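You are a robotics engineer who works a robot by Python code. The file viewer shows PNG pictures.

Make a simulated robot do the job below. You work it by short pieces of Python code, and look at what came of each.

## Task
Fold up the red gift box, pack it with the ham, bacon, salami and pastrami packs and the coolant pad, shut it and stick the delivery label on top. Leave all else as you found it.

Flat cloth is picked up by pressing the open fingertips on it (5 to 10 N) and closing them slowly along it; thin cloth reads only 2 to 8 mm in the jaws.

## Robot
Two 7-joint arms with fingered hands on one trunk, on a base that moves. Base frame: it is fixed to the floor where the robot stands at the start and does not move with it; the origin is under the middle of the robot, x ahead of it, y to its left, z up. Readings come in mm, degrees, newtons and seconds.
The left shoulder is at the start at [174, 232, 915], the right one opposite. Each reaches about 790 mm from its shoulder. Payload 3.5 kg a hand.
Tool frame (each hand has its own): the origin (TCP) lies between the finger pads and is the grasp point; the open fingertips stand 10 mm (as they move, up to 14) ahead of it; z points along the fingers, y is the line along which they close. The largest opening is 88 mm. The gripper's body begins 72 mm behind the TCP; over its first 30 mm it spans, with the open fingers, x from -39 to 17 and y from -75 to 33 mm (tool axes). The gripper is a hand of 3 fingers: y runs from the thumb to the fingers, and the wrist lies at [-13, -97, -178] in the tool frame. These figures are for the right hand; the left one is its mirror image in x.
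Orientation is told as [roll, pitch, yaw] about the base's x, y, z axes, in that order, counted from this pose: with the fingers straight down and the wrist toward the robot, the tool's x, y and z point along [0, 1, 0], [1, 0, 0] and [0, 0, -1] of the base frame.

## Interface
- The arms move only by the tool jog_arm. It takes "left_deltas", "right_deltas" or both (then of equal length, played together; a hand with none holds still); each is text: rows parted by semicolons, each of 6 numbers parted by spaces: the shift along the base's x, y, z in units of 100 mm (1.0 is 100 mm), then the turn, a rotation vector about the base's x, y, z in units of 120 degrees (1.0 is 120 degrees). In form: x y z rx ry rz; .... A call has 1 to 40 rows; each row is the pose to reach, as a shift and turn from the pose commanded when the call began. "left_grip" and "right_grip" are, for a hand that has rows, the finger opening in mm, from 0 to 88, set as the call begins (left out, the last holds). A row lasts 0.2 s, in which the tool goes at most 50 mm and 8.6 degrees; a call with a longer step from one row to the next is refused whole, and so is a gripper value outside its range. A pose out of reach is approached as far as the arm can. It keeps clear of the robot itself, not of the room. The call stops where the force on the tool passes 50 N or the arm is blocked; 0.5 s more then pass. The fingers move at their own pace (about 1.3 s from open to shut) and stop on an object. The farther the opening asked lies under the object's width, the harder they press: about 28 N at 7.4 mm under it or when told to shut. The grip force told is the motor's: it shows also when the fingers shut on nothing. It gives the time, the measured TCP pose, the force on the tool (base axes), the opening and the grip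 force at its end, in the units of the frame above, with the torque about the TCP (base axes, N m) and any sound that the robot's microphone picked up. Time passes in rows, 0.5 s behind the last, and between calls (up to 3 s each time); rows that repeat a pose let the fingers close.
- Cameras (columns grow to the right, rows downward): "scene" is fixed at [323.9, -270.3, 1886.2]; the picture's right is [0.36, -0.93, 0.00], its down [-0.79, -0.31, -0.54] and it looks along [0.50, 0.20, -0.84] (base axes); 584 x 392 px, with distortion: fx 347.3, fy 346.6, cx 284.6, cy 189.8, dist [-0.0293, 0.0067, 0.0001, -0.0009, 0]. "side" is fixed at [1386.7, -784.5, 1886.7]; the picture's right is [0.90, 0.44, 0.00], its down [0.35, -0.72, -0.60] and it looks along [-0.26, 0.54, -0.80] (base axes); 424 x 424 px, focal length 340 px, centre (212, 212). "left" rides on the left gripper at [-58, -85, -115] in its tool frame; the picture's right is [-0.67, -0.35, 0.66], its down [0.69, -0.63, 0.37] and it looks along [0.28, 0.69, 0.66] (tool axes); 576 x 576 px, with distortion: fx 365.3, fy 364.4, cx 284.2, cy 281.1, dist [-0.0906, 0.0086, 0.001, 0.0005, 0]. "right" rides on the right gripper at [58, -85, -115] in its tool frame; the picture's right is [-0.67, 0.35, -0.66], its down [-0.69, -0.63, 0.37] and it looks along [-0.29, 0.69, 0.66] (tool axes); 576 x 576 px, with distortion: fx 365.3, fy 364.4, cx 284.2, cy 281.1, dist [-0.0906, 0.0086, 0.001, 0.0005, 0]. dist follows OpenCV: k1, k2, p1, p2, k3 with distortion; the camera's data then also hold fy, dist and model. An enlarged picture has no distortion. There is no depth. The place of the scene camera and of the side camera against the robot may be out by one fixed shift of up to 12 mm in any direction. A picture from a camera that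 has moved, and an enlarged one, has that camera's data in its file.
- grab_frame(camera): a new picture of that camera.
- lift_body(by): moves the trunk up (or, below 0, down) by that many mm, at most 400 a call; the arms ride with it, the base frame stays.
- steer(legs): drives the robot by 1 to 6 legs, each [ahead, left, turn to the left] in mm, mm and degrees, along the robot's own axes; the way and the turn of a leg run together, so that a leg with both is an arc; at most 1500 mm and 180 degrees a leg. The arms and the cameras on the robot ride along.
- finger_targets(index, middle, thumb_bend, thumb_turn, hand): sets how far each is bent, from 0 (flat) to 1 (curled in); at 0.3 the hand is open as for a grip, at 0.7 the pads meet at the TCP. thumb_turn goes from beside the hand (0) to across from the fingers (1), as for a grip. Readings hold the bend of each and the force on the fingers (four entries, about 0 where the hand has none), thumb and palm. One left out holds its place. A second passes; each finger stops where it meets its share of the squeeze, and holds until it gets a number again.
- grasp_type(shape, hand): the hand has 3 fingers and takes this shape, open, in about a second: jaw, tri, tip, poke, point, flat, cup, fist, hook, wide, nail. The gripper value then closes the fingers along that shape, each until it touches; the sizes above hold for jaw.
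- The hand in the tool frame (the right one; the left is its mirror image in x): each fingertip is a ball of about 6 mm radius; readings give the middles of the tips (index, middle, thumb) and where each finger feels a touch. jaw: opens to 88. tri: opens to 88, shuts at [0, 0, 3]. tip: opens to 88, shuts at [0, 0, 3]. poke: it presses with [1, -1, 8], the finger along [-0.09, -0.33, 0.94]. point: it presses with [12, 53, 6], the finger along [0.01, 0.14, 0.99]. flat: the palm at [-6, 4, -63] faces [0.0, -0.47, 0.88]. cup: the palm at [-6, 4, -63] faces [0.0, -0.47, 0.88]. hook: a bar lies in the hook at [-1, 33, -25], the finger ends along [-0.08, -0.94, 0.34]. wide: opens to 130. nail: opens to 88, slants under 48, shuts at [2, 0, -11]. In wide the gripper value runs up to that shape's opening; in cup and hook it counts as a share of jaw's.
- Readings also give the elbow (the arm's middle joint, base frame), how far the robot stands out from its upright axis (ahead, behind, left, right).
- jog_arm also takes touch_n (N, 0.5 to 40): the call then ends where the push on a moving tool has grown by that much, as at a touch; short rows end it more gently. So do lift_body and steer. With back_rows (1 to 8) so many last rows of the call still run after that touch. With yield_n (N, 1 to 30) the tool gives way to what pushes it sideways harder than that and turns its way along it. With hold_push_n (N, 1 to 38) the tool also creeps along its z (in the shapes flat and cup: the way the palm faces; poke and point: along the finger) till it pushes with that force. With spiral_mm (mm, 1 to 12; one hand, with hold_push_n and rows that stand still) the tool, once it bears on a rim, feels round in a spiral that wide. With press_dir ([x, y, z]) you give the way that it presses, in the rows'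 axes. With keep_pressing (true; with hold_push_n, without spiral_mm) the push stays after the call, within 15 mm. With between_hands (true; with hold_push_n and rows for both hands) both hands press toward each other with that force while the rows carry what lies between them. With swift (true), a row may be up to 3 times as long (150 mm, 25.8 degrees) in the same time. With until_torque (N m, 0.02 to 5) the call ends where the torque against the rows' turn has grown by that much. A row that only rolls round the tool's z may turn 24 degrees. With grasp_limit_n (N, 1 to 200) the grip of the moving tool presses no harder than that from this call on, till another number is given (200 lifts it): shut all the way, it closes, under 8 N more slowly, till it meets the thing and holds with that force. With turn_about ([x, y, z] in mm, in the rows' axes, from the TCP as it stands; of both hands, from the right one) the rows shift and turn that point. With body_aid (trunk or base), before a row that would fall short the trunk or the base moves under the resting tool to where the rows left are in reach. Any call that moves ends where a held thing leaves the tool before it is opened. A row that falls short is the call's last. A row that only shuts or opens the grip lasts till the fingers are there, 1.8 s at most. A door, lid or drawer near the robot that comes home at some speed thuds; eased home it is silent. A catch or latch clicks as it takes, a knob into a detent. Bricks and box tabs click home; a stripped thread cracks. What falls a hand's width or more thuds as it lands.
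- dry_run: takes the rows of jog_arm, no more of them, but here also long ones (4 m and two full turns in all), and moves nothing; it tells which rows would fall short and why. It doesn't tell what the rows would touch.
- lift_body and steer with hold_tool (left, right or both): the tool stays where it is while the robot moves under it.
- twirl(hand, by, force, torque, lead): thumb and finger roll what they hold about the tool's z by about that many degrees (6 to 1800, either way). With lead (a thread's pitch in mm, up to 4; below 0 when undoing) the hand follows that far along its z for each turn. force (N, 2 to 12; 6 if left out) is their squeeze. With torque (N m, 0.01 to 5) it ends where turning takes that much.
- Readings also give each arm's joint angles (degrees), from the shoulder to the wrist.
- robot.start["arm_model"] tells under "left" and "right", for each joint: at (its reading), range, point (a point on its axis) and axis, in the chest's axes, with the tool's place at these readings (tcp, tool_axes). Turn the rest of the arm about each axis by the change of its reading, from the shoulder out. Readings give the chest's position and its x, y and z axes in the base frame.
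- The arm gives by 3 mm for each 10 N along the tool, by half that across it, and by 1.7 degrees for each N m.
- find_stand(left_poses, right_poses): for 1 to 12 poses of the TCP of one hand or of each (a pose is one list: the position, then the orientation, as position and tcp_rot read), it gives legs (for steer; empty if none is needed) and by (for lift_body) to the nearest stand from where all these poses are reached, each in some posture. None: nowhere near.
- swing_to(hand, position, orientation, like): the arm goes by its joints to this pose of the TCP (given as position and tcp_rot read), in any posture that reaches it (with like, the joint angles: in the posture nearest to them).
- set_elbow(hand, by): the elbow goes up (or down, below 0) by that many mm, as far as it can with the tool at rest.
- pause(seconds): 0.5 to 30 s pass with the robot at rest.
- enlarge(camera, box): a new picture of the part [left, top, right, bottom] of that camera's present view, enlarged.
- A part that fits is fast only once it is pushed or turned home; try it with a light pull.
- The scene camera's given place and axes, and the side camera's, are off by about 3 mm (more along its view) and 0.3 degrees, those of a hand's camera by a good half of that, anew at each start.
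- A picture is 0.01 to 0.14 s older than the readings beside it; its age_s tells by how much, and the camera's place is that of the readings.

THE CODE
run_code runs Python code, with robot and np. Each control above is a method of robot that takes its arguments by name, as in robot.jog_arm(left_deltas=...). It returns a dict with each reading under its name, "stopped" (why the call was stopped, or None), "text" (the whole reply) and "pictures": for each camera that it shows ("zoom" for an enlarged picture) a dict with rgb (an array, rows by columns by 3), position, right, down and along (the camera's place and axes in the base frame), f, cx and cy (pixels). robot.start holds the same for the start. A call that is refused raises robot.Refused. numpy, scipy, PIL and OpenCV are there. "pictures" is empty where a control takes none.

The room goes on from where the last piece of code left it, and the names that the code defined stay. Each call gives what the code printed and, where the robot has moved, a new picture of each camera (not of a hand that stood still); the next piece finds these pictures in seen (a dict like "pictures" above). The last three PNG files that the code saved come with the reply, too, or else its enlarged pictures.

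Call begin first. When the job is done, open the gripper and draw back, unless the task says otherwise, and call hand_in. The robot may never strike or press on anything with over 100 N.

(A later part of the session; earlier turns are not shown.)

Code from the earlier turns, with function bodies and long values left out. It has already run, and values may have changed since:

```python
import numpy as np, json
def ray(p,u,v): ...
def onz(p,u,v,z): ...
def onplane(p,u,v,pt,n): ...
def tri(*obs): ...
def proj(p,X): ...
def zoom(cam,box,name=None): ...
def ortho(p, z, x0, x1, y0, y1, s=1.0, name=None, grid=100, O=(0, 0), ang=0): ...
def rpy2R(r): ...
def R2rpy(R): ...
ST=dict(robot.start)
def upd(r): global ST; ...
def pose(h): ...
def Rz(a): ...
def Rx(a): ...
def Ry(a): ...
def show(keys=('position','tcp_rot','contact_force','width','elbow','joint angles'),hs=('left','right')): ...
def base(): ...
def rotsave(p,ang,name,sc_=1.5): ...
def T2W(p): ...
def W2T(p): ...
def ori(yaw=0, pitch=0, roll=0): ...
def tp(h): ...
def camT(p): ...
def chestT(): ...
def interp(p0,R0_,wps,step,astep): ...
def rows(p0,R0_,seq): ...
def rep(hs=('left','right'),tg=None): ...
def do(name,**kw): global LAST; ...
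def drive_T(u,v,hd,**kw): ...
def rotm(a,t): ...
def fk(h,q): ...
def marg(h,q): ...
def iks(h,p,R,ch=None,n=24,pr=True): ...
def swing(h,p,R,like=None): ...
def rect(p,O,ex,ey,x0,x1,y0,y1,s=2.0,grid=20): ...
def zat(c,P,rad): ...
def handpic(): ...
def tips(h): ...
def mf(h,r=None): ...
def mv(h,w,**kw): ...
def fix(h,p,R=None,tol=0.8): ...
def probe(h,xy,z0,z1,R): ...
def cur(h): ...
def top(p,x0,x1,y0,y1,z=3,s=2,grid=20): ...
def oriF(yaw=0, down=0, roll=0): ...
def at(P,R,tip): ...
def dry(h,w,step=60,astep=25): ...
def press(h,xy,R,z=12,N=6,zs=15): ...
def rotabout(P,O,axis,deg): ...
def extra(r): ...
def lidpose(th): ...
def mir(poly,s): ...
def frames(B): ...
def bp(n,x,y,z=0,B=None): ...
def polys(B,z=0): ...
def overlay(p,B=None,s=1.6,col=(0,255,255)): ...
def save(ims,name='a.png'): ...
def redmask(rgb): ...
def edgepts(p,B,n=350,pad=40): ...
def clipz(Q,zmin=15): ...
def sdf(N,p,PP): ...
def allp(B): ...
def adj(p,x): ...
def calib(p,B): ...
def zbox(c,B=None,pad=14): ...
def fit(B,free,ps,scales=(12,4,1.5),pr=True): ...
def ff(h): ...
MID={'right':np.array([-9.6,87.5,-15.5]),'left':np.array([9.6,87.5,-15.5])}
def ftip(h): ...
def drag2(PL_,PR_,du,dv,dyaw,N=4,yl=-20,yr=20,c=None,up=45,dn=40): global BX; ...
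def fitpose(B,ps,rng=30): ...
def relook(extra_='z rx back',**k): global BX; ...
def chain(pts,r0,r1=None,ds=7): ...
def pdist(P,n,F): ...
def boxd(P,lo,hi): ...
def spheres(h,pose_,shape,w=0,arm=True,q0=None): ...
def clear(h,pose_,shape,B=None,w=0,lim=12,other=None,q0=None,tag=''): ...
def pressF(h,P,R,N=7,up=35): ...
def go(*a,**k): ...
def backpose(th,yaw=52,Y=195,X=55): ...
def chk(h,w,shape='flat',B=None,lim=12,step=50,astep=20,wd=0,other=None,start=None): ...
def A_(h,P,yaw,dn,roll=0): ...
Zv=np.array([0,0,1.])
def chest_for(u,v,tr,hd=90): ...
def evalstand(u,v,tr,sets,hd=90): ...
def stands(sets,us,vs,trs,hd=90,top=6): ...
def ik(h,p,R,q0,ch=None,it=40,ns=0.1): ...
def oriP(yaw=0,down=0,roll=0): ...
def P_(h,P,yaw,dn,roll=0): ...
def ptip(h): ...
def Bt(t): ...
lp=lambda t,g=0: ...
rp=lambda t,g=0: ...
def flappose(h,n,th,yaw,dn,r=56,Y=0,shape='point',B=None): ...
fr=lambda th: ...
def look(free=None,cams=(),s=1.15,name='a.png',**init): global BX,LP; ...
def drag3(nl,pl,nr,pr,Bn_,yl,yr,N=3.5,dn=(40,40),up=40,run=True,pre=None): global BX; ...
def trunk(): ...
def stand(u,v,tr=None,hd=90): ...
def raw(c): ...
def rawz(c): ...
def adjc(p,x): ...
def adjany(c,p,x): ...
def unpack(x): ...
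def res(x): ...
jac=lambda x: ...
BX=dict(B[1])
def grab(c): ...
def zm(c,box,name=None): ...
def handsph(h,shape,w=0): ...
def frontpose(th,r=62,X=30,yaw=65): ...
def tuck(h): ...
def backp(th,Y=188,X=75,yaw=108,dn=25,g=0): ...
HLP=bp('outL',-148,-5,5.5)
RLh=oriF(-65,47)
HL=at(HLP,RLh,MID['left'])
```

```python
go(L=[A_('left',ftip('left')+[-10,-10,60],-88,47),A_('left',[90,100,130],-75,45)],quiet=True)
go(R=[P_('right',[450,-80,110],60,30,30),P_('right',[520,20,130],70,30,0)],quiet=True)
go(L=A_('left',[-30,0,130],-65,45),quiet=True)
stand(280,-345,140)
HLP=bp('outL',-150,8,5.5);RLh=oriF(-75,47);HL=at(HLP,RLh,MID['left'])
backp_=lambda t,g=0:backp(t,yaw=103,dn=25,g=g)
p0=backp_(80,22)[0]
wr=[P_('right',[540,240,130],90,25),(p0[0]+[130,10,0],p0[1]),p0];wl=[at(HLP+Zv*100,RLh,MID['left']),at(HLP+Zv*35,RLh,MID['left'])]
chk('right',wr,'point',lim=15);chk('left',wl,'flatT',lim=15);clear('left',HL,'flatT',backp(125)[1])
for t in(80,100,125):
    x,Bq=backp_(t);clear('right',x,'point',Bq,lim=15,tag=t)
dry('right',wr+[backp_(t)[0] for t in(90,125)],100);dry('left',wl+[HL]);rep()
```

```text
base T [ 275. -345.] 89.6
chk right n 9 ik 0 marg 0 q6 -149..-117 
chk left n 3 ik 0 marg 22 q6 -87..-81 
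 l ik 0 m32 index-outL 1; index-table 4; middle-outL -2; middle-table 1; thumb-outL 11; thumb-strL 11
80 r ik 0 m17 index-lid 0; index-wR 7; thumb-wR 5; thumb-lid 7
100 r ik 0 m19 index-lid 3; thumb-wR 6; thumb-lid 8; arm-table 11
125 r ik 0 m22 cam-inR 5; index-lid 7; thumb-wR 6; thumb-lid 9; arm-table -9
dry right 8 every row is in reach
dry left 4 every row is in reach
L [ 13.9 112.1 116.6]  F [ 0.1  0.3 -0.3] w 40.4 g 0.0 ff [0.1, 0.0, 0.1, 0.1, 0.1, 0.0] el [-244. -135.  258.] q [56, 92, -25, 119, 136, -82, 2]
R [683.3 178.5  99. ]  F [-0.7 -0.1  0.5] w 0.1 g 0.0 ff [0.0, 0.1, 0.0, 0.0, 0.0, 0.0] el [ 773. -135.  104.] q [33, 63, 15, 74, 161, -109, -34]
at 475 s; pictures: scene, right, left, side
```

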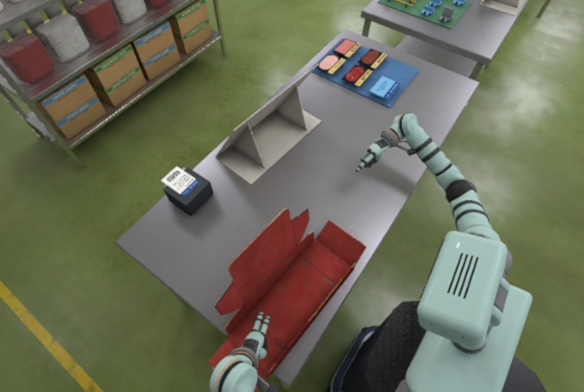

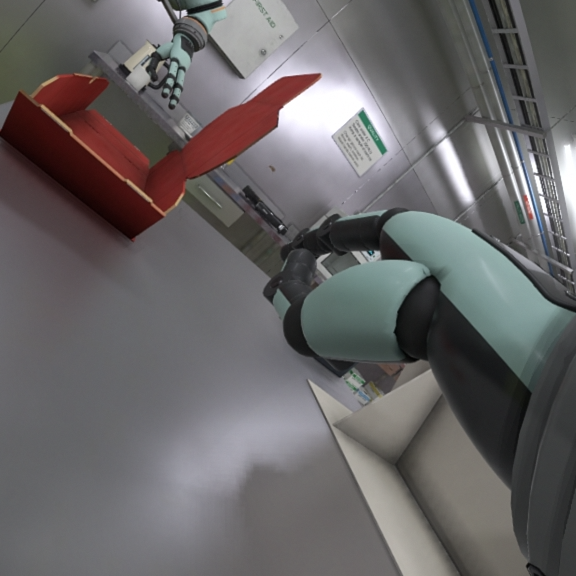

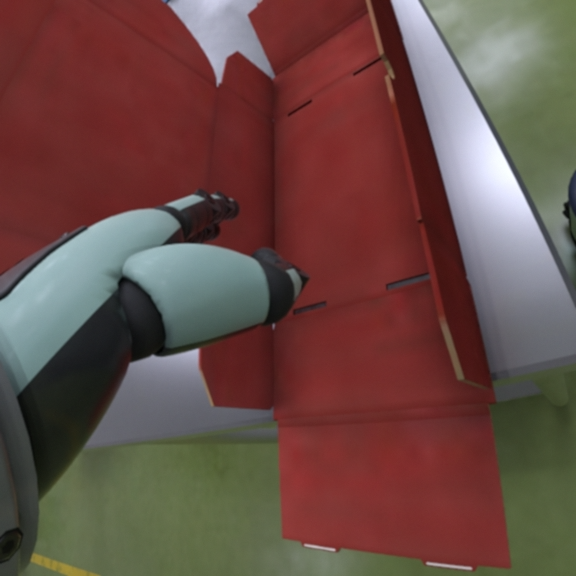

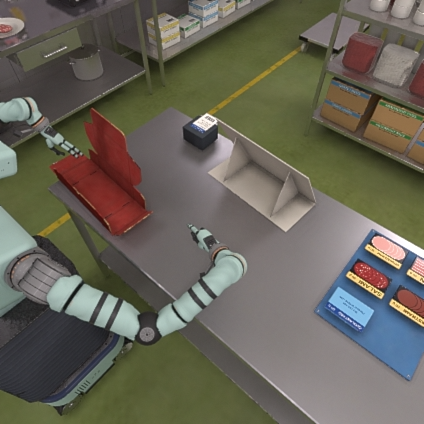

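```python
look('u v yaw front back lid',cams=['left','right'])
HLP=bp('outL',-150,8,5.5)
backp_=lambda t,g=0:backp(t,yaw=103,dn=np.interp(t,[80,120],[30,38]),g=g)
p0=backp_(80,22)[0]
wr=[P_('right',[540,240,140],90,30),(p0[0]+[130,10,0],p0[1]),p0]
go(R=wr,step=25)
for t in(80,100,125):
    x,Bq=backp_(t);clear('right',x,'point',Bq,lim=20,tag=t)
```

```text
fit {'u': 198.4, 'v': 125.8, 'yaw': 355.1, 'front': 93.6, 'back': 83.2, 'lid': -0.3} med 1.44
R [323.7 265.8  73.2] err 2.2/0.3 F [ 0.  -0.4 -0.4] w 0.1 g 0.1 ff [0.0, 0.1, 0.0, 0.0, 0.0, 0.0] el [548.  41. 101.] q [73, 22, -7, 53, 139, -116, -34]
80 r ik 0 m25 palm-wR 14; index-lid 0; index-wR 7; thumb-wR 5; thumb-lid 7
100 r ik 0 m27 index-lid 2; index-wR 19; thumb-wR 8; thumb-lid 10; arm-table 15
125 r ik 0 m30 index-lid 6; thumb-wR 14; thumb-lid 15; arm-table -6
at 480 s; pictures: scene, right, side, a.png, b.png
```

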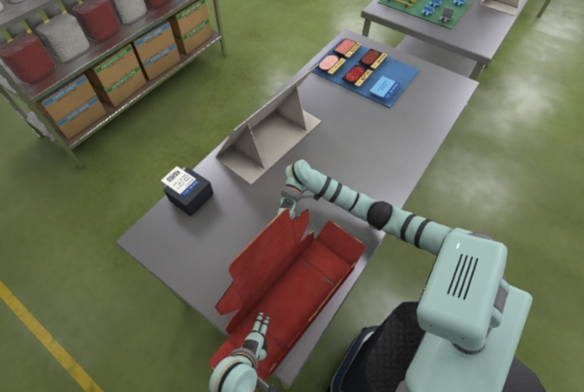

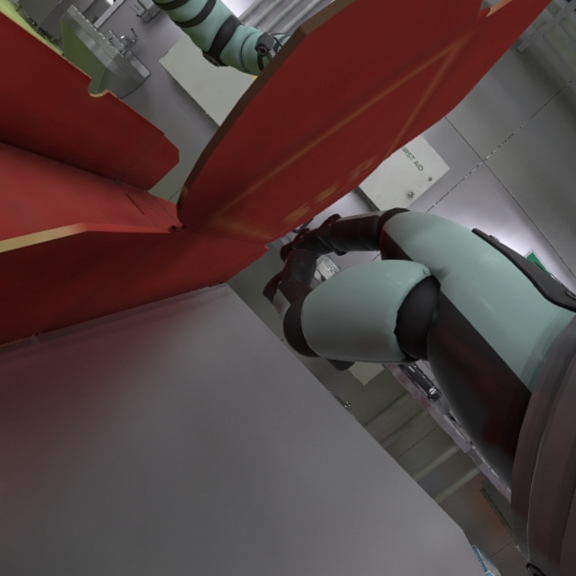

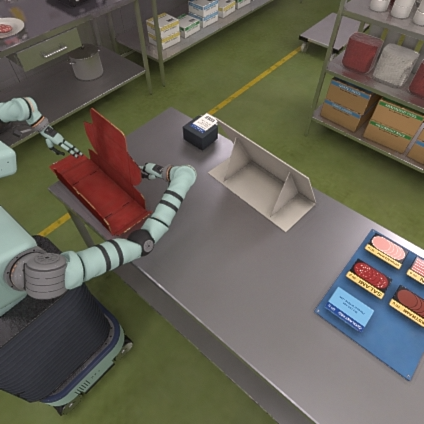

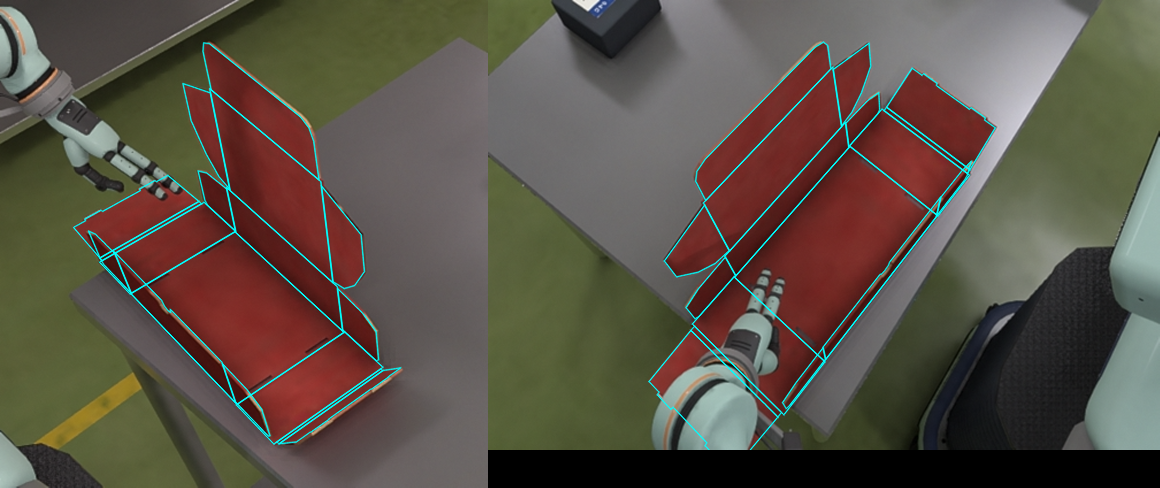

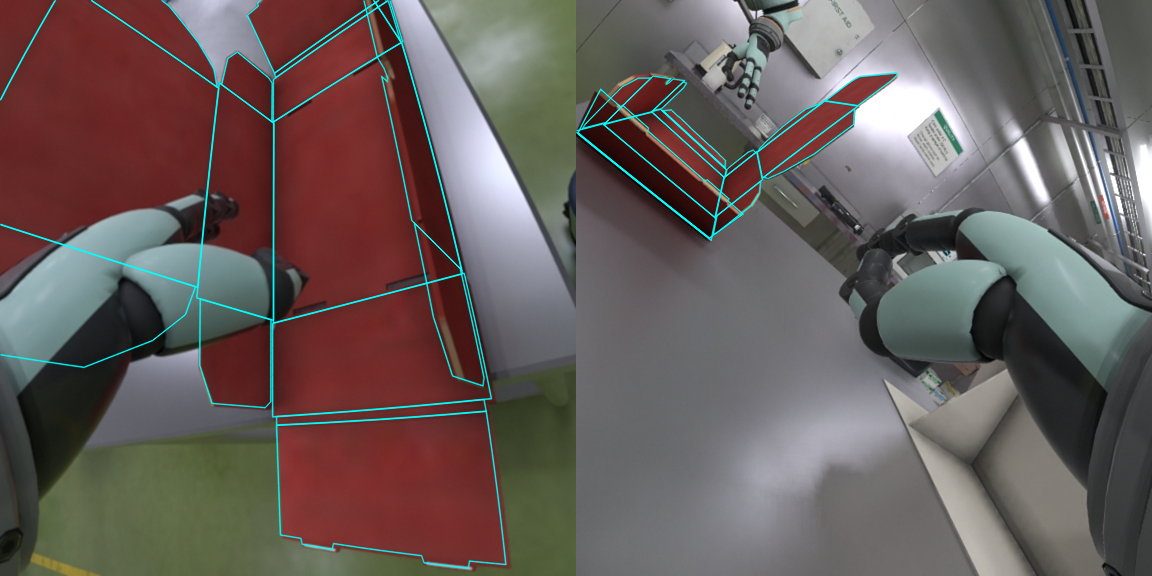

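```python
do('set_elbow',hand='right',by=70);rep(['right'])
mv('left',at(HLP+Zv*100,RLh,MID['left']),quiet=True);pressF('left',HLP,RLh,N=16)
for a,b in((75,100),(100,112),(112,124)):
    go(R=[backp_(t)[0] for t in np.arange(a+4,b+1,4)],step=14,astep=6,hold=1,quiet=True);el=W2T(ST['right_elbow']);print(b,ff('right'),mf('right'),ff('left'),el.round())
    if el[2]<90: do('set_elbow',hand='right',by=50)
do('pause',seconds=4);print(ff('right'));B1=dict(BX);look('u v yaw back lid',back=117,lid=9)
```

```text
! set_elbow None ['right hand out of reach, approached as far as the arm can: row 1']
R [324.1 265.8  73.8]  F [ 0.3 -0.1 -0.4] w 0.1 g 0.1 ff [0.1, 0.1, 0.0, 0.1, 0.0, 0.0] el [599.  46. 146.] q [80, 36, -42, 53, 163, -95, -52]
   ! None ['right hand out of reach, approached as far as the arm can: row 1']
L [-30.4 117.3  -7.1] err 10.9/2.7 F [-1.8 -0.4 15.3] w 40.5 g 7.7 ff [0.0, 16.2, 0.0, 0.1, 0.0, 0.1] el [-251. -152.  193.] q [35, 85, -23, 111, 129, -73, -28]
100 [0.5, 0.1, 0.1, 0.0, 0.0, 0.0] [ 0.77  0.61 -0.2 ] [10.2, 7.4, 0.0, 0.0, 0.0, 0.0] [637.  19. 116.]
112 [1.0, 0.1, 0.0, 0.1, 0.0, 0.0] [-0.03  1.33  1.7 ] [0.0, 14.1, 0.0, 0.0, 0.0, 0.0] [646.  12. 108.]
124 [1.1, 0.0, 0.0, 0.0, 0.0, 0.0] [-0.05  0.61  0.4 ] [4.8, 12.9, 0.0, 0.0, 0.0, 0.0] [662.   3. 106.]
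[1.3, 0.0, 0.1, 0.0, 0.1, 0.0]
fit {'u': 202.3, 'v': 121.6, 'yaw': 353.1, 'back': 121.6, 'lid': -0.1} med 0.93
at 496 s; pictures: scene, right, left, side, a.png
```

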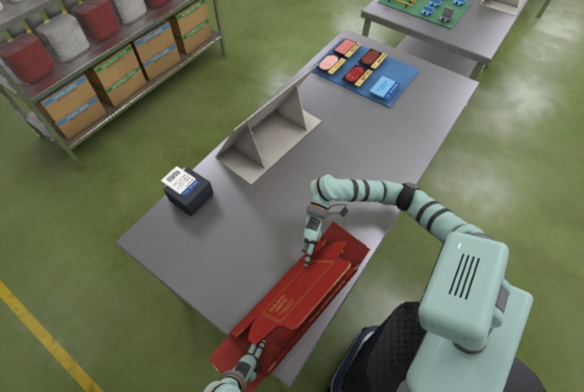

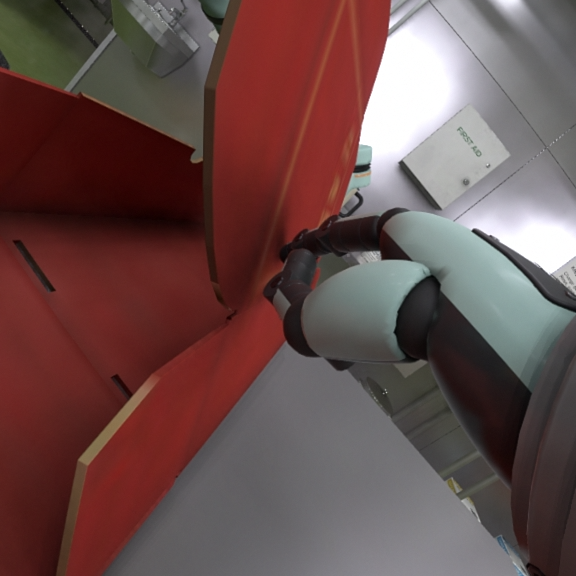

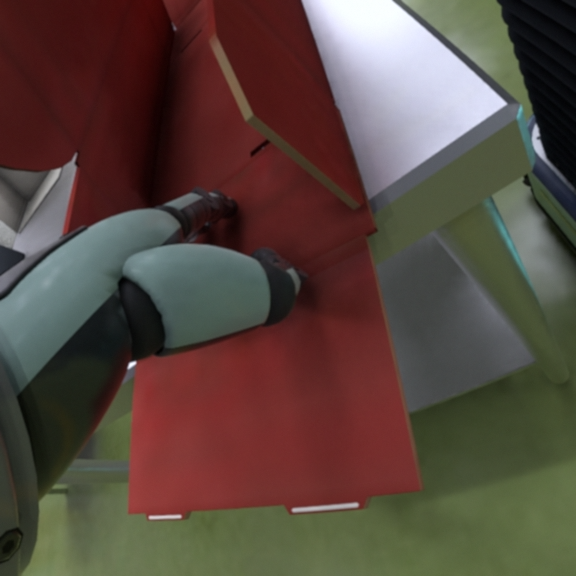

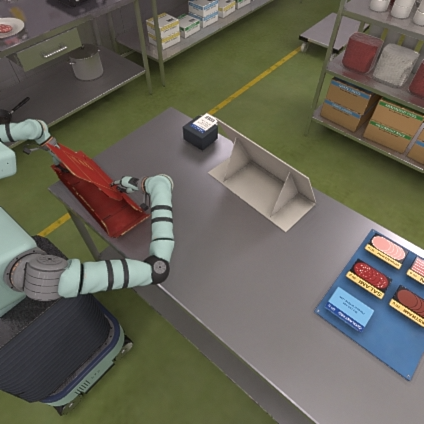

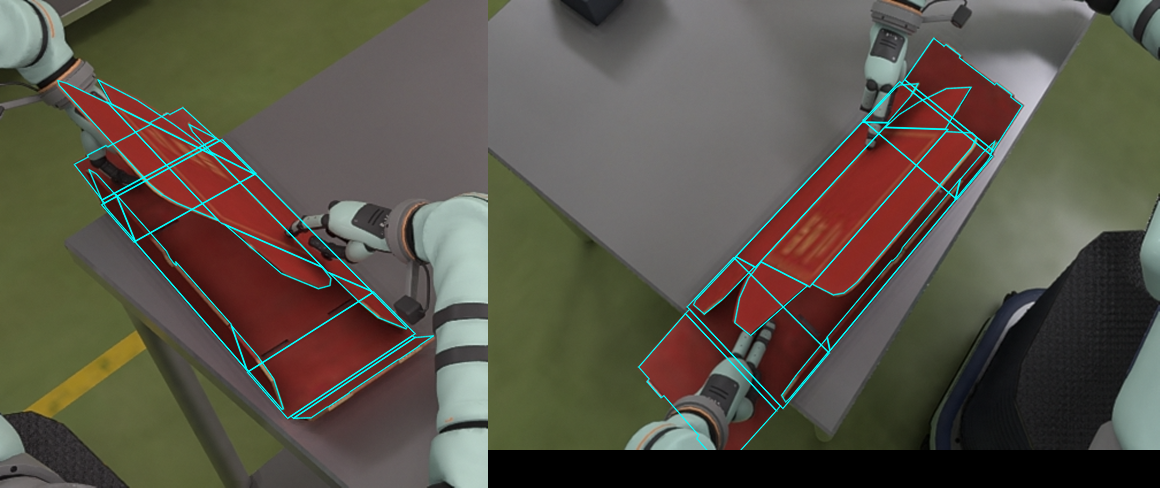

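```python
go(R=[backp_(t)[0] for t in np.arange(120,79,-4)]+[backp_(80,20)[0]],step=14,astep=6,hold=1,quiet=True)
go(R=(tp('right')[0]+[110,0,10],None),quiet=True)
def unpress(h,up=40): mv(h,[(tp(h)[0]+[0,0,6],None),(tp(h)[0]+[0,0,up],None)],step=10,quiet=True)
unpress('left',70);look('u v yaw back lid front',back=92,lid=1,cams=['left','right']);rep()
```

```text
fit {'u': 189.1, 'v': 120.7, 'yaw': 354.0, 'back': 93.4, 'lid': 2.8, 'front': 92.2} med 1.33
L [-33.5 115.8  54.9]  F [-0.2 -0.3 -0.1] w 40.4 g 0.1 ff [0.1, 0.1, 0.1, 0.1, 0.0, 0.0] el [-252. -149.  235.] q [42, 91, -22, 113, 137, -81, -21]
R [440.3 262.   83.9]  F [-1.2 -0.3  0.4] w 0.0 g 0.0 ff [0.1, 0.1, 0.0, 0.1, 0.1, 0.0] el [624.  30. 122.] q [72, 37, -13, 50, 160, -126, -34]
at 504 s; pictures: scene, right, left, side, a.png, b.png
```

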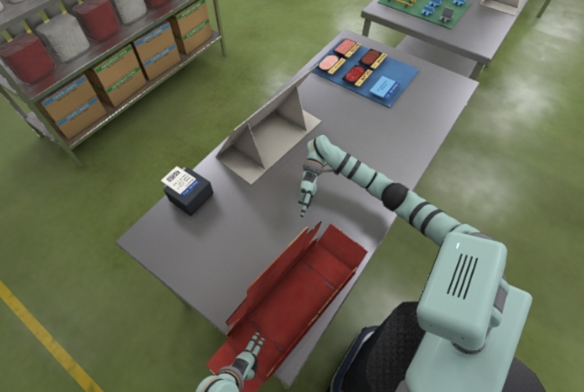

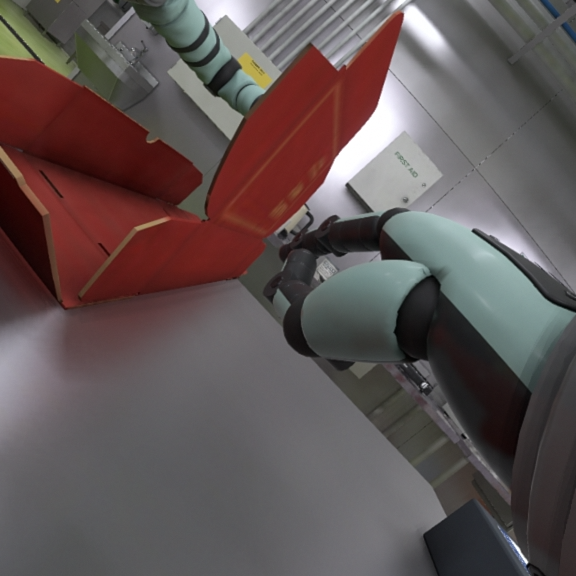

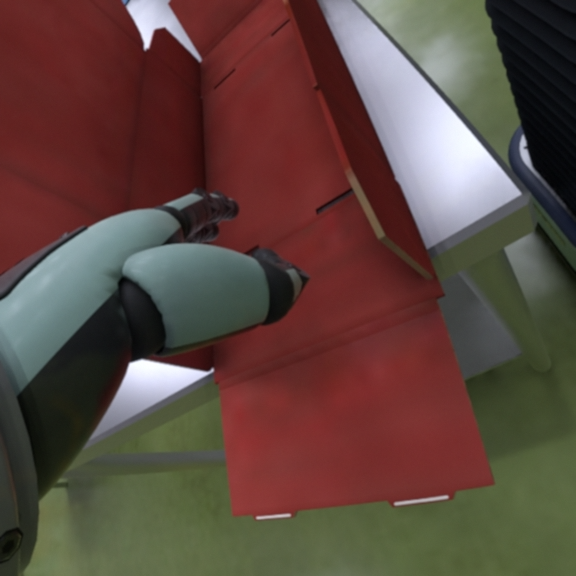

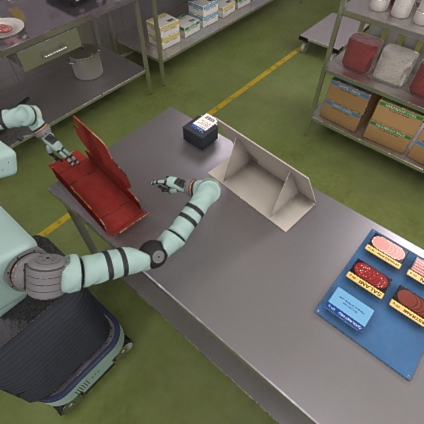

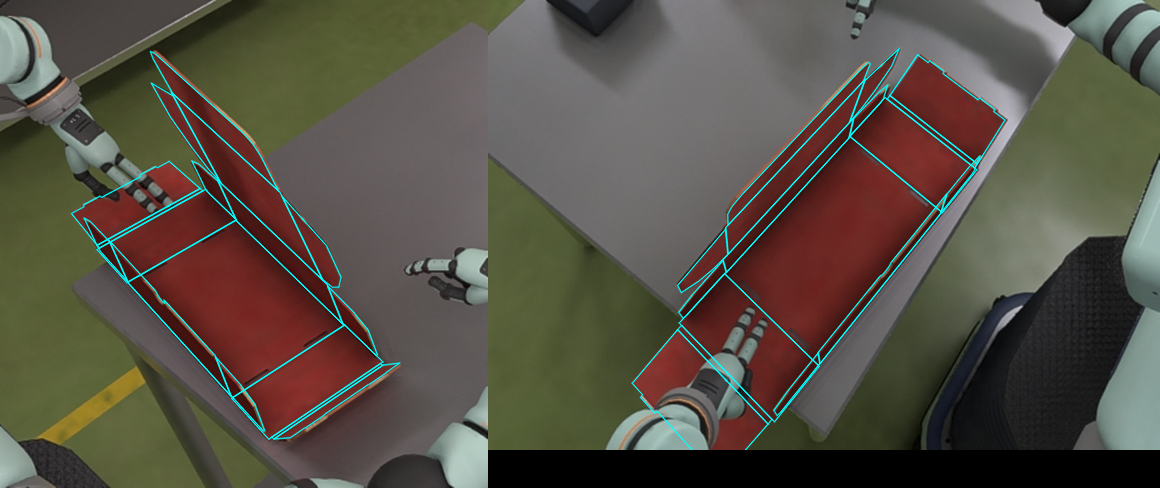

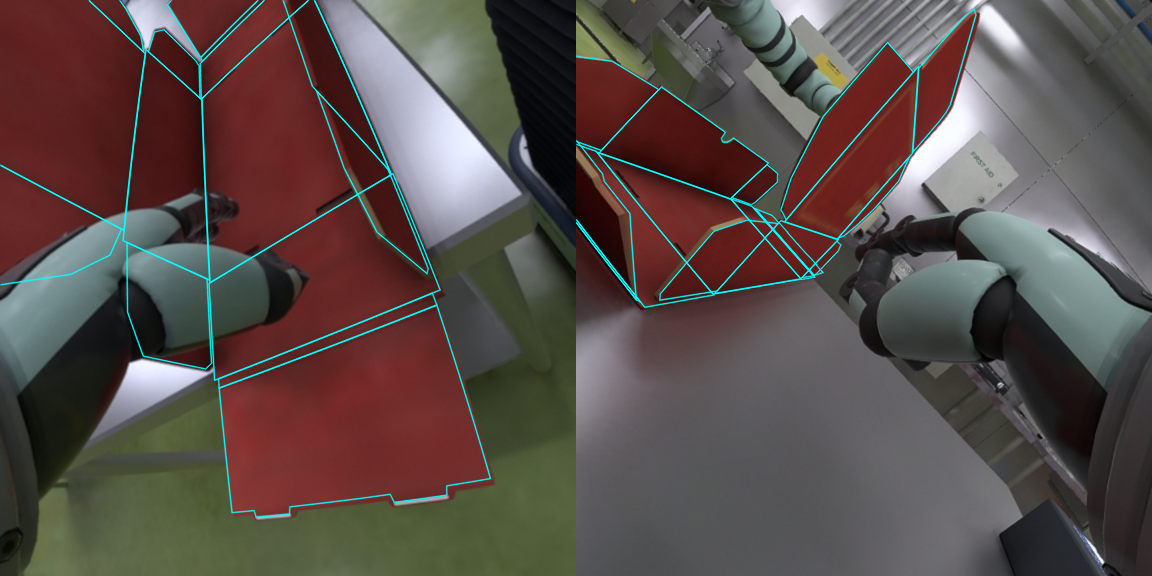

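```python
def earp(n,ph,r=57,z=45,dn=50,g=0,yaw=None,B=None):
    s=1 if n[2]=='R' else -1;h='right' if s>0 else 'left';bk=n[0]=='b';Bq=dict(B or BX);Bq[n]=ph
    if yaw is None: yaw=np.interp(ph,[0,60,120],[92,85,75]) if bk else np.interp(ph,[0,60,120],[55,70,88])
    P=bp(n,s*(120+r),(79+z)*(1 if bk else -1),-8-g,Bq);return P_(h,P,s*yaw+(Bq['yaw']-360),dn),Bq
HLP=bp('base',-5,5,5.5);RLh=oriF(-88,47);HL=at(HLP,RLh,MID['left']);oth=spheres('left',HL,'flatT',arm=False)[0]
clear('left',HL,'flatT',dict(BX,beR=120,feR=120),lim=15)
for n in('beR','feR'):
    for ph in(0,30,60,90,125):
        x,Bq=earp(n,ph,B=dict(BX,beR=90) if n=='feR' else BX);clear('right',x,'point',Bq,other=oth,tag=(n,ph))
stands([('left',[HL]),('right',[earp('beR',t)[0] for t in(-10,60,125)]),('right',[earp('feR',t)[0] for t in(-15,60,125)])],[120,200,280],[-345,-400,-450],[140,220,300])
```

```text
l ik 0 m28 index-base 1; index-table 4; middle-base -2; middle-table 1; thumb-base 11; thumb-table 14
('beR', 0) r ik 0 m38 index-beR 0; thumb-inR 6; thumb-beR 8
('beR', 30) r ik 0 m38 index-beR -1; middle-inR -2; thumb-inR 5
('beR', 60) r ik 0 m29 index-beR -2; middle-inR 10
('beR', 90) r ik 0 m23 index-beR -2
('beR', 125) r ik 0 m22 index-beR -2
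('feR', 0) r ik 74 m0 index-feR -1
('feR', 30) r ik 23 m0 index-feR -1; middle-inR -3
('feR', 60) r ik 0 m4 index-feR -2; middle-inR 9
('feR', 90) r ik 0 m13 index-feR -2
('feR', 125) r ik 0 m20 index-feR -2; middle-beR 12
((200, -400, 220), [(57, 83), (27, 77), (10, 38)])
((200, -345, 300), [(59, 73), (27, 69), (17, 23)])
((280, -400, 220), [(50, 86), (36, 69), (7, 40)])
((120, -400, 140), [(48, 88), (19, 85), (6, 41)])
((120, -450, 140), [(53, 91), (6, 94), (14, 39)])
((280, -345, 300), [(59, 76), (35, 61), (14, 21)])
at 504 s; pictures: none, as the robot has not moved
```

```python
E=lambda n,ph,g=0:earp(n,ph,z=51,dn=58,g=g)
for ph in(0,20,40):clear('right',*[E('beR',ph)[0],'point',E('beR',ph)[1]],tag=ph)
wl=[A_('left',ftip('left')+[0,0,40],-80,47),at(HLP+[-40,0,100],RLh,MID['left']),at(HLP+Zv*35,RLh,MID['left'])]
p0=E('beR',0,8)[0];wr=[(p0[0]+[60,25,50],p0[1]),(p0[0]+[25,10,10],p0[1]),p0]
a=chk('left',wl,'flatT');b=chk('right',wr,'point',step=20)
if min(a,b)>2:
    go(L=wl,R=wr,step=20);pressF('left',HLP,RLh,N=8);look('u v yaw',cams=['right'])
```

```text
0 r ik 0 m38 index-beR 0; thumb-beR 10
20 r ik 0 m41 index-beR -1; middle-inR 12
40 r ik 0 m34 index-beR -2
chk left n 5 ik 0 marg 18 q6 -95..-89 
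chk right n 8 ik 0 marg 13 q6 -119..-101 index-beR 8@7
L [ 96.3 113.9  33.3] err 1.9/1.7 F [-0.9 -0.8 -0.3] w 39.9 g 0.0 ff [0.0, 0.0, 0.0, 0.0, 0.1, 0.1] el [-200.  -54.  172.] q [62, 70, -37, 118, 125, -90, -5]
R [429.  200.5  46.2] err 1.7/0.3 F [ 0.1 -0.5 -0.2] w 0.0 g 0.1 ff [0.1, 0.0, 0.1, 0.0, 0.1, 0.1] el [681. -27.  88.] q [58, 46, -17, 95, 125, -104, -11]
L [ 97.7 114.1  -5.2] err 8.0/1.2 F [4.1 1.3 9.6] w 39.8 g 4.9 ff [0.0, 9.5, 0.0, 0.0, 0.0, 0.0] el [-201.  -68.  146.] q [55, 68, -36, 117, 120, -85, -10]
fit {'u': 201.4, 'v': 119.7, 'yaw': 353.7} med 2.89
at 512 s; pictures: scene, right, left, side, a.png, b.png
```

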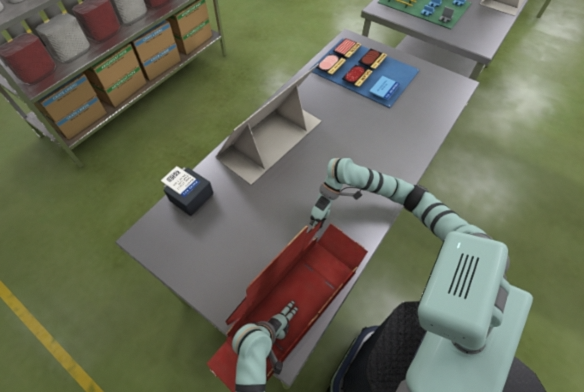

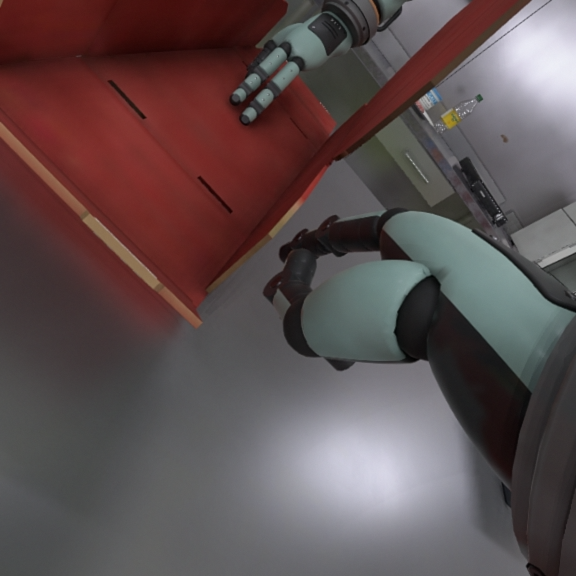

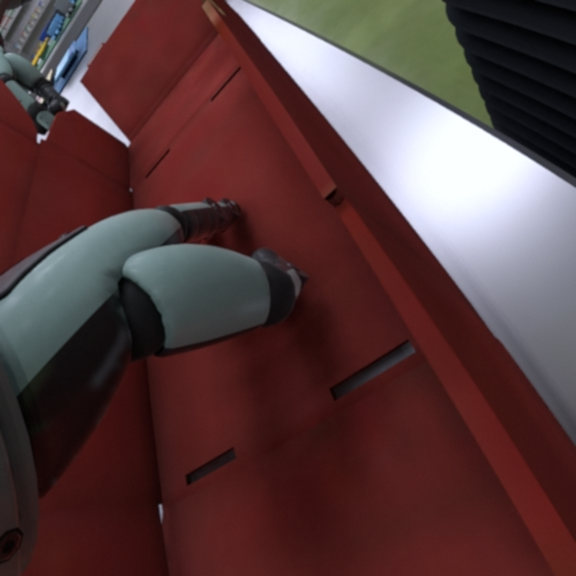

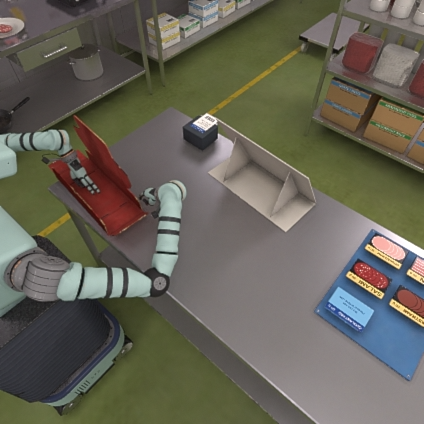

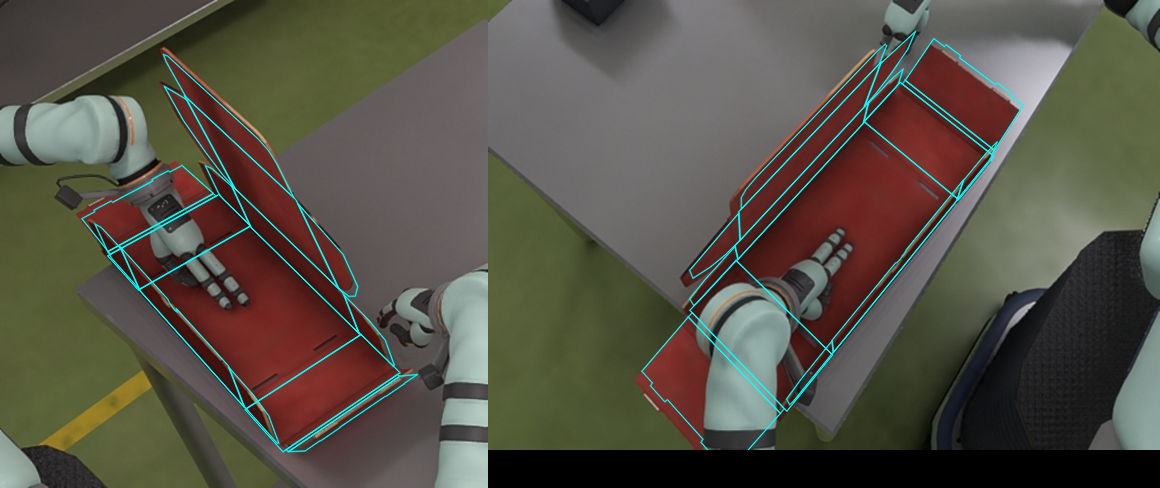

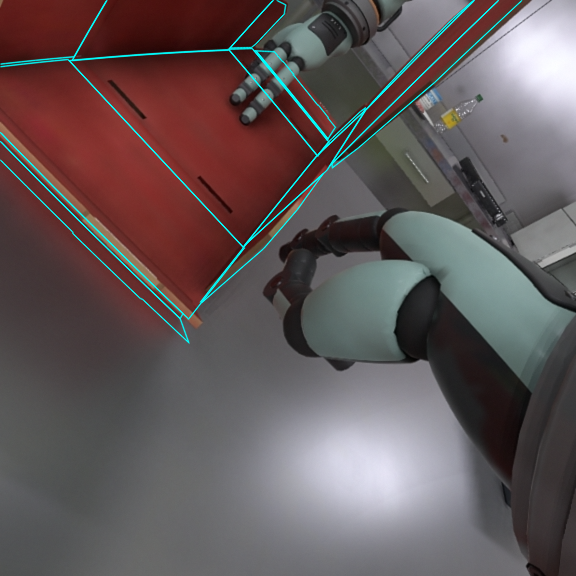

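```python
look('u v yaw back lid',u=191)
do('set_elbow',hand='right',by=60)
def foldear(n,top=122,hold=3):
    h='right' if n[2]=='R' else 'left'
    for a,b in((-5,45),(45,90),(90,top)):
        mv(h,[E(n,t)[0] for t in np.linspace(a,b,8)[1:]],step=14,astep=6,hold=1,quiet=True);print(b,ff(h),W2T(ST[h+'_elbow']).round())
    do('pause',seconds=hold)
    mv(h,[E(n,t)[0] for t in np.arange(top-6,60,-8)],step=14,astep=6,quiet=True)
    mv(h,(tp(h)[0]+[(1 if h=='right' else -1)*20,0,50],None),quiet=True)
if abs(BX['u']-191)<5:
    foldear('beR');look('u v yaw back lid',beR=92,cams=['right'])
```

```text
fit {'u': 190.7, 'v': 120.7, 'yaw': 353.8, 'back': 93.8, 'lid': 1.8} med 1.07
45 [5.1, 0.0, 0.0, 0.0, 0.0, 0.1] [745. -58. 146.]
90 [0.2, 0.1, 0.1, 0.0, 0.0, 0.1] [737. -46. 148.]
122 [1.4, 0.0, 0.0, 0.0, 0.1, 0.1] [716. -28. 139.]
fit {'u': 161.4, 'v': 96.4, 'yaw': 334.7, 'back': 87.9, 'lid': 3.9} med 1.57
at 526 s; pictures: scene, right, side, a.png, b.png
```

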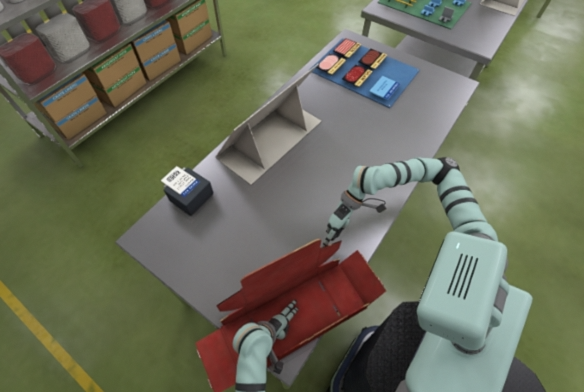

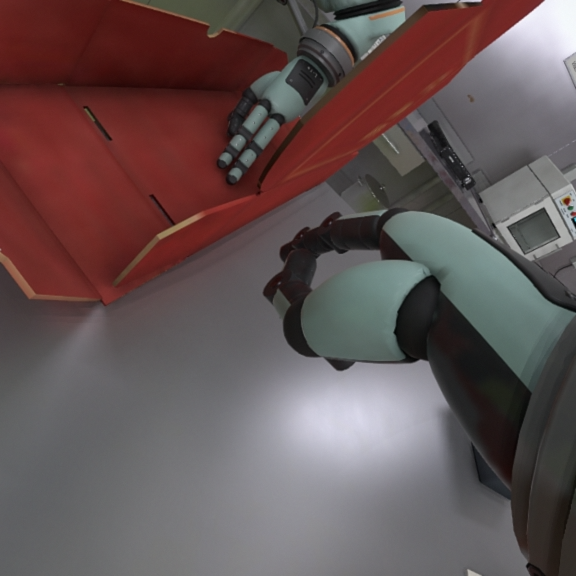

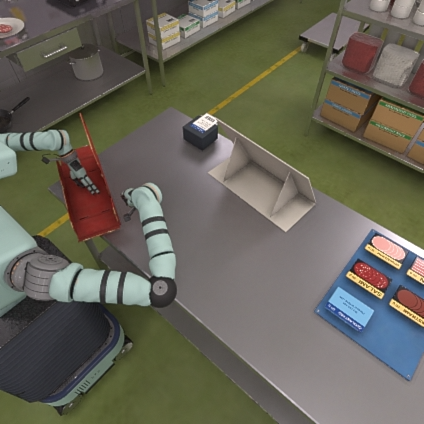

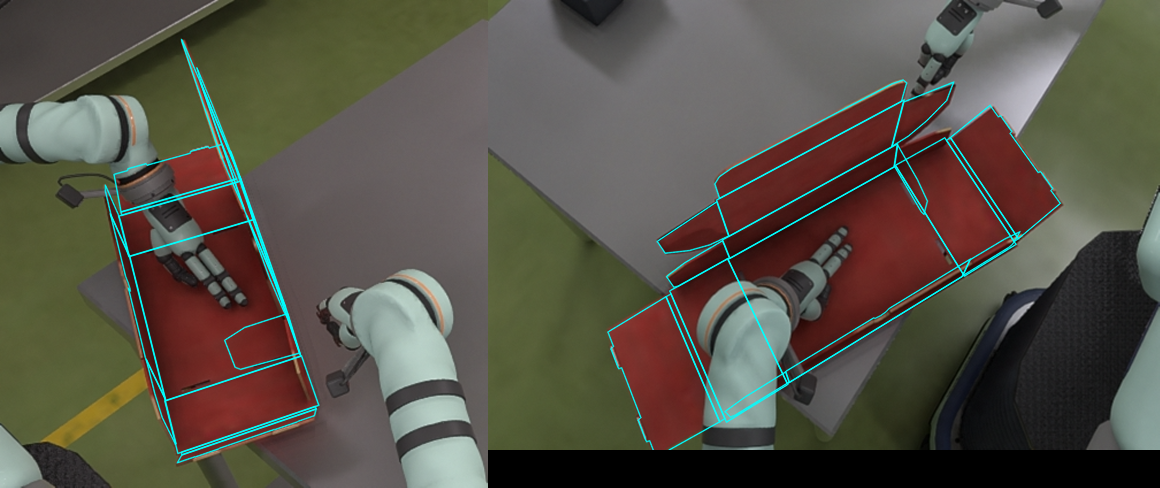

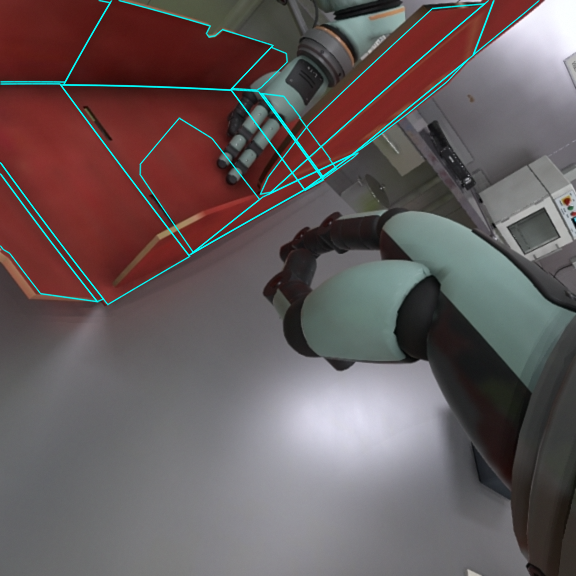

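```python
unpress('left',25)
BX['beR']=12
wl=[A_('left',ftip('left')+[-10,0,50],-100,47),A_('left',[90,110,130],-95,47),A_('left',[20,20,170],-60,45)];wr=[(tp('right')[0]+[80,0,40],None),P_('right',[560,60,170],60,45)]
a=chk('left',wl,'flatT',step=25);b=chk('right',wr,'point')
go(L=wl,R=wr,step=20,quiet=True)
stand(230,-480,230);do('grasp_type',shape='jaw',hand='left');do('pause',seconds=1)
look('u v yaw back lid front beR');rep()
```

```text
chk left n 15 ik 0 marg 1 q6 -101..-68 
chk right n 5 ik 0 marg 16 q6 -81..-71 
base T [ 233. -473.] 90.0
fit {'u': 161.6, 'v': 96.7, 'yaw': 334.3, 'back': 90.3, 'lid': 1.4, 'front': 91.3, 'beR': 8.5} med 0.82
L [ -96.2 -162.5  254.6]  F [ 0.1  0.4 -0.3] w 86.8 g 0.0 ff [0.0, 0.0, 0.0, 0.0, 0.0, 0.0] el [-264. -466.  481.] q [69, 130, -58, 133, 158, -64, -29]
R [563.  -84.3 245.2]  F [-0.6  0.3  0.2] w 80.6 g 0.1 ff [0.1, 0.0, 0.0, 0.0, 0.0, 0.0] el [ 768. -409.  264.] q [-1, 76, 28, 116, 144, -79, -17]
at 537 s; pictures: scene, right, left, side, a.png
```

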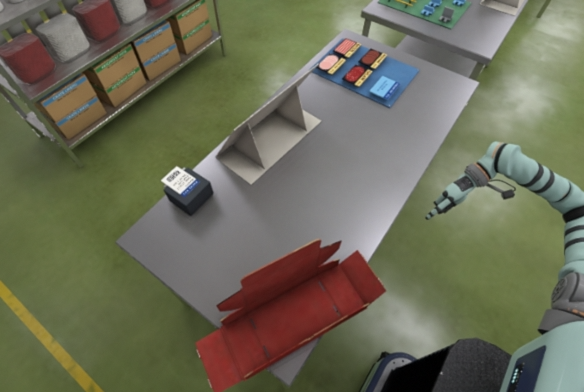

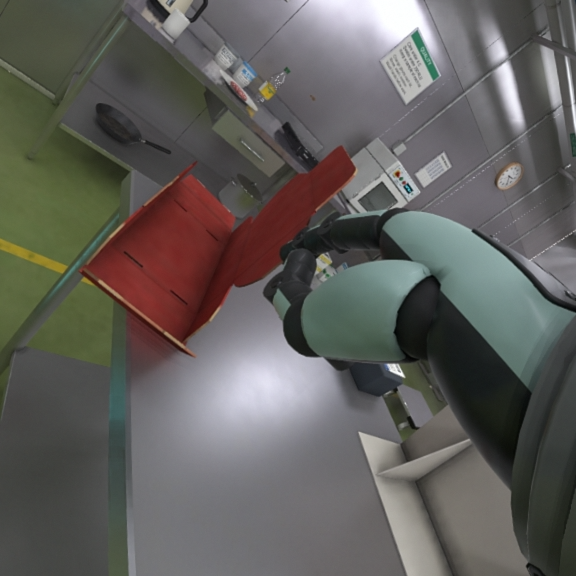

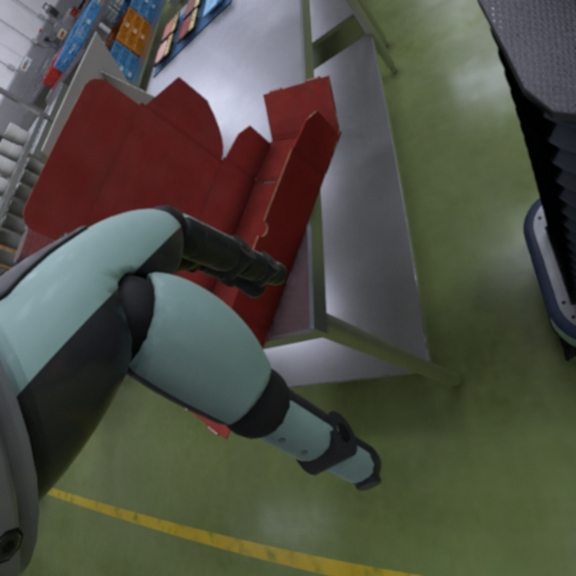

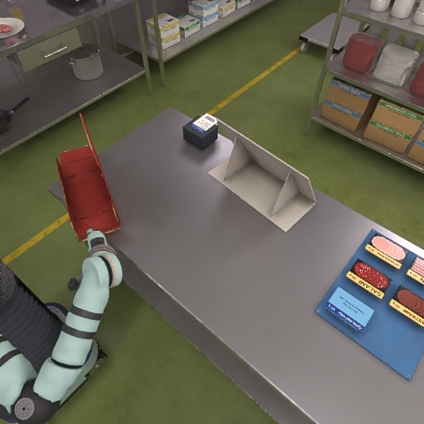

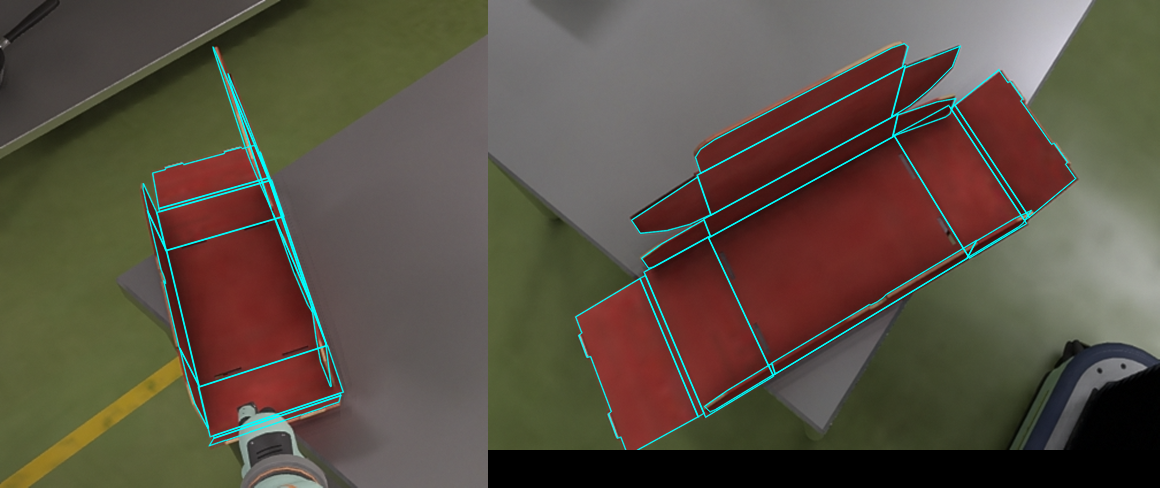

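```python
def movebox(h,Bn_,X=30,z=50,wall='front',yawoff=0):
    global BX
    B0=dict(BX);Bt=lambda t:dict(B0,**{k:B0[k]+t*(Bn_[k]-B0[k]) for k in('u','v','yaw')})
    g=lambda t,dz=0:(bp('front',X,-79-z,0,Bt(t))+Zv*dz,ori(Bt(t)['yaw']-360))
    k=h[0]+'g'
    if chk(h,[g(0,80),g(0,0)],'jaw',wd=40)<2 or not dry(h,[g(0,80),g(0),g(1)]): return
    mv(h,[g(0,80)],**{k:40},step=30,quiet=True);mv(h,g(0),step=12,hold=1,quiet=True)
    mv(h,(None,None),**{k:0},hold=4,grasp_limit_n=12)
    n=int(np.linalg.norm(g(1)[0]-g(0)[0])/10+abs(Bn_['yaw']-B0['yaw'])/3)+2
    mv(h,[g(i/n) for i in range(1,n+1)],hold=1)
    mv(h,(None,None),**{k:40},hold=4,quiet=True);mv(h,g(1,80),step=15,quiet=True);BX=Bt(1)
go(L=([20,-60,190],ori(-30)),lg=40,quiet=True)
movebox('left',dict(u=192,v=175,yaw=360))
look('u v yaw back lid front beR')
```

```text
chk left n 6 ik 0 marg 11 q6 -85..-75 
dry left 7 every row is in reach
L [155.3  13.7  51.6] err 0.3/0.1 F [-0.8  0.2  0.2] w 0.0 g 12.1 ff [10.3, 1.2, 0.0, 0.0, 11.5, 0.0] el [-165. -169.  239.] q [63, 49, -64, 115, 63, -80, 78]
L [222.2  98.4  51.7] err 1.3/0.4 F [ 0.3 -0.7  0.9] w 0.0 g 11.5 ff [9.1, 3.6, 0.0, 0.1, 12.9, 0.1] el [ -57. -126.  231.] q [72, 27, -64, 87, 62, -96, 102]
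fit {'u': 205.7, 'v': 176.1, 'yaw': 349.4, 'back': 88.1, 'lid': 2.5, 'front': 79.9, 'beR': 7.1} med 0.82
at 555 s; pictures: scene, left, side, a.png
```

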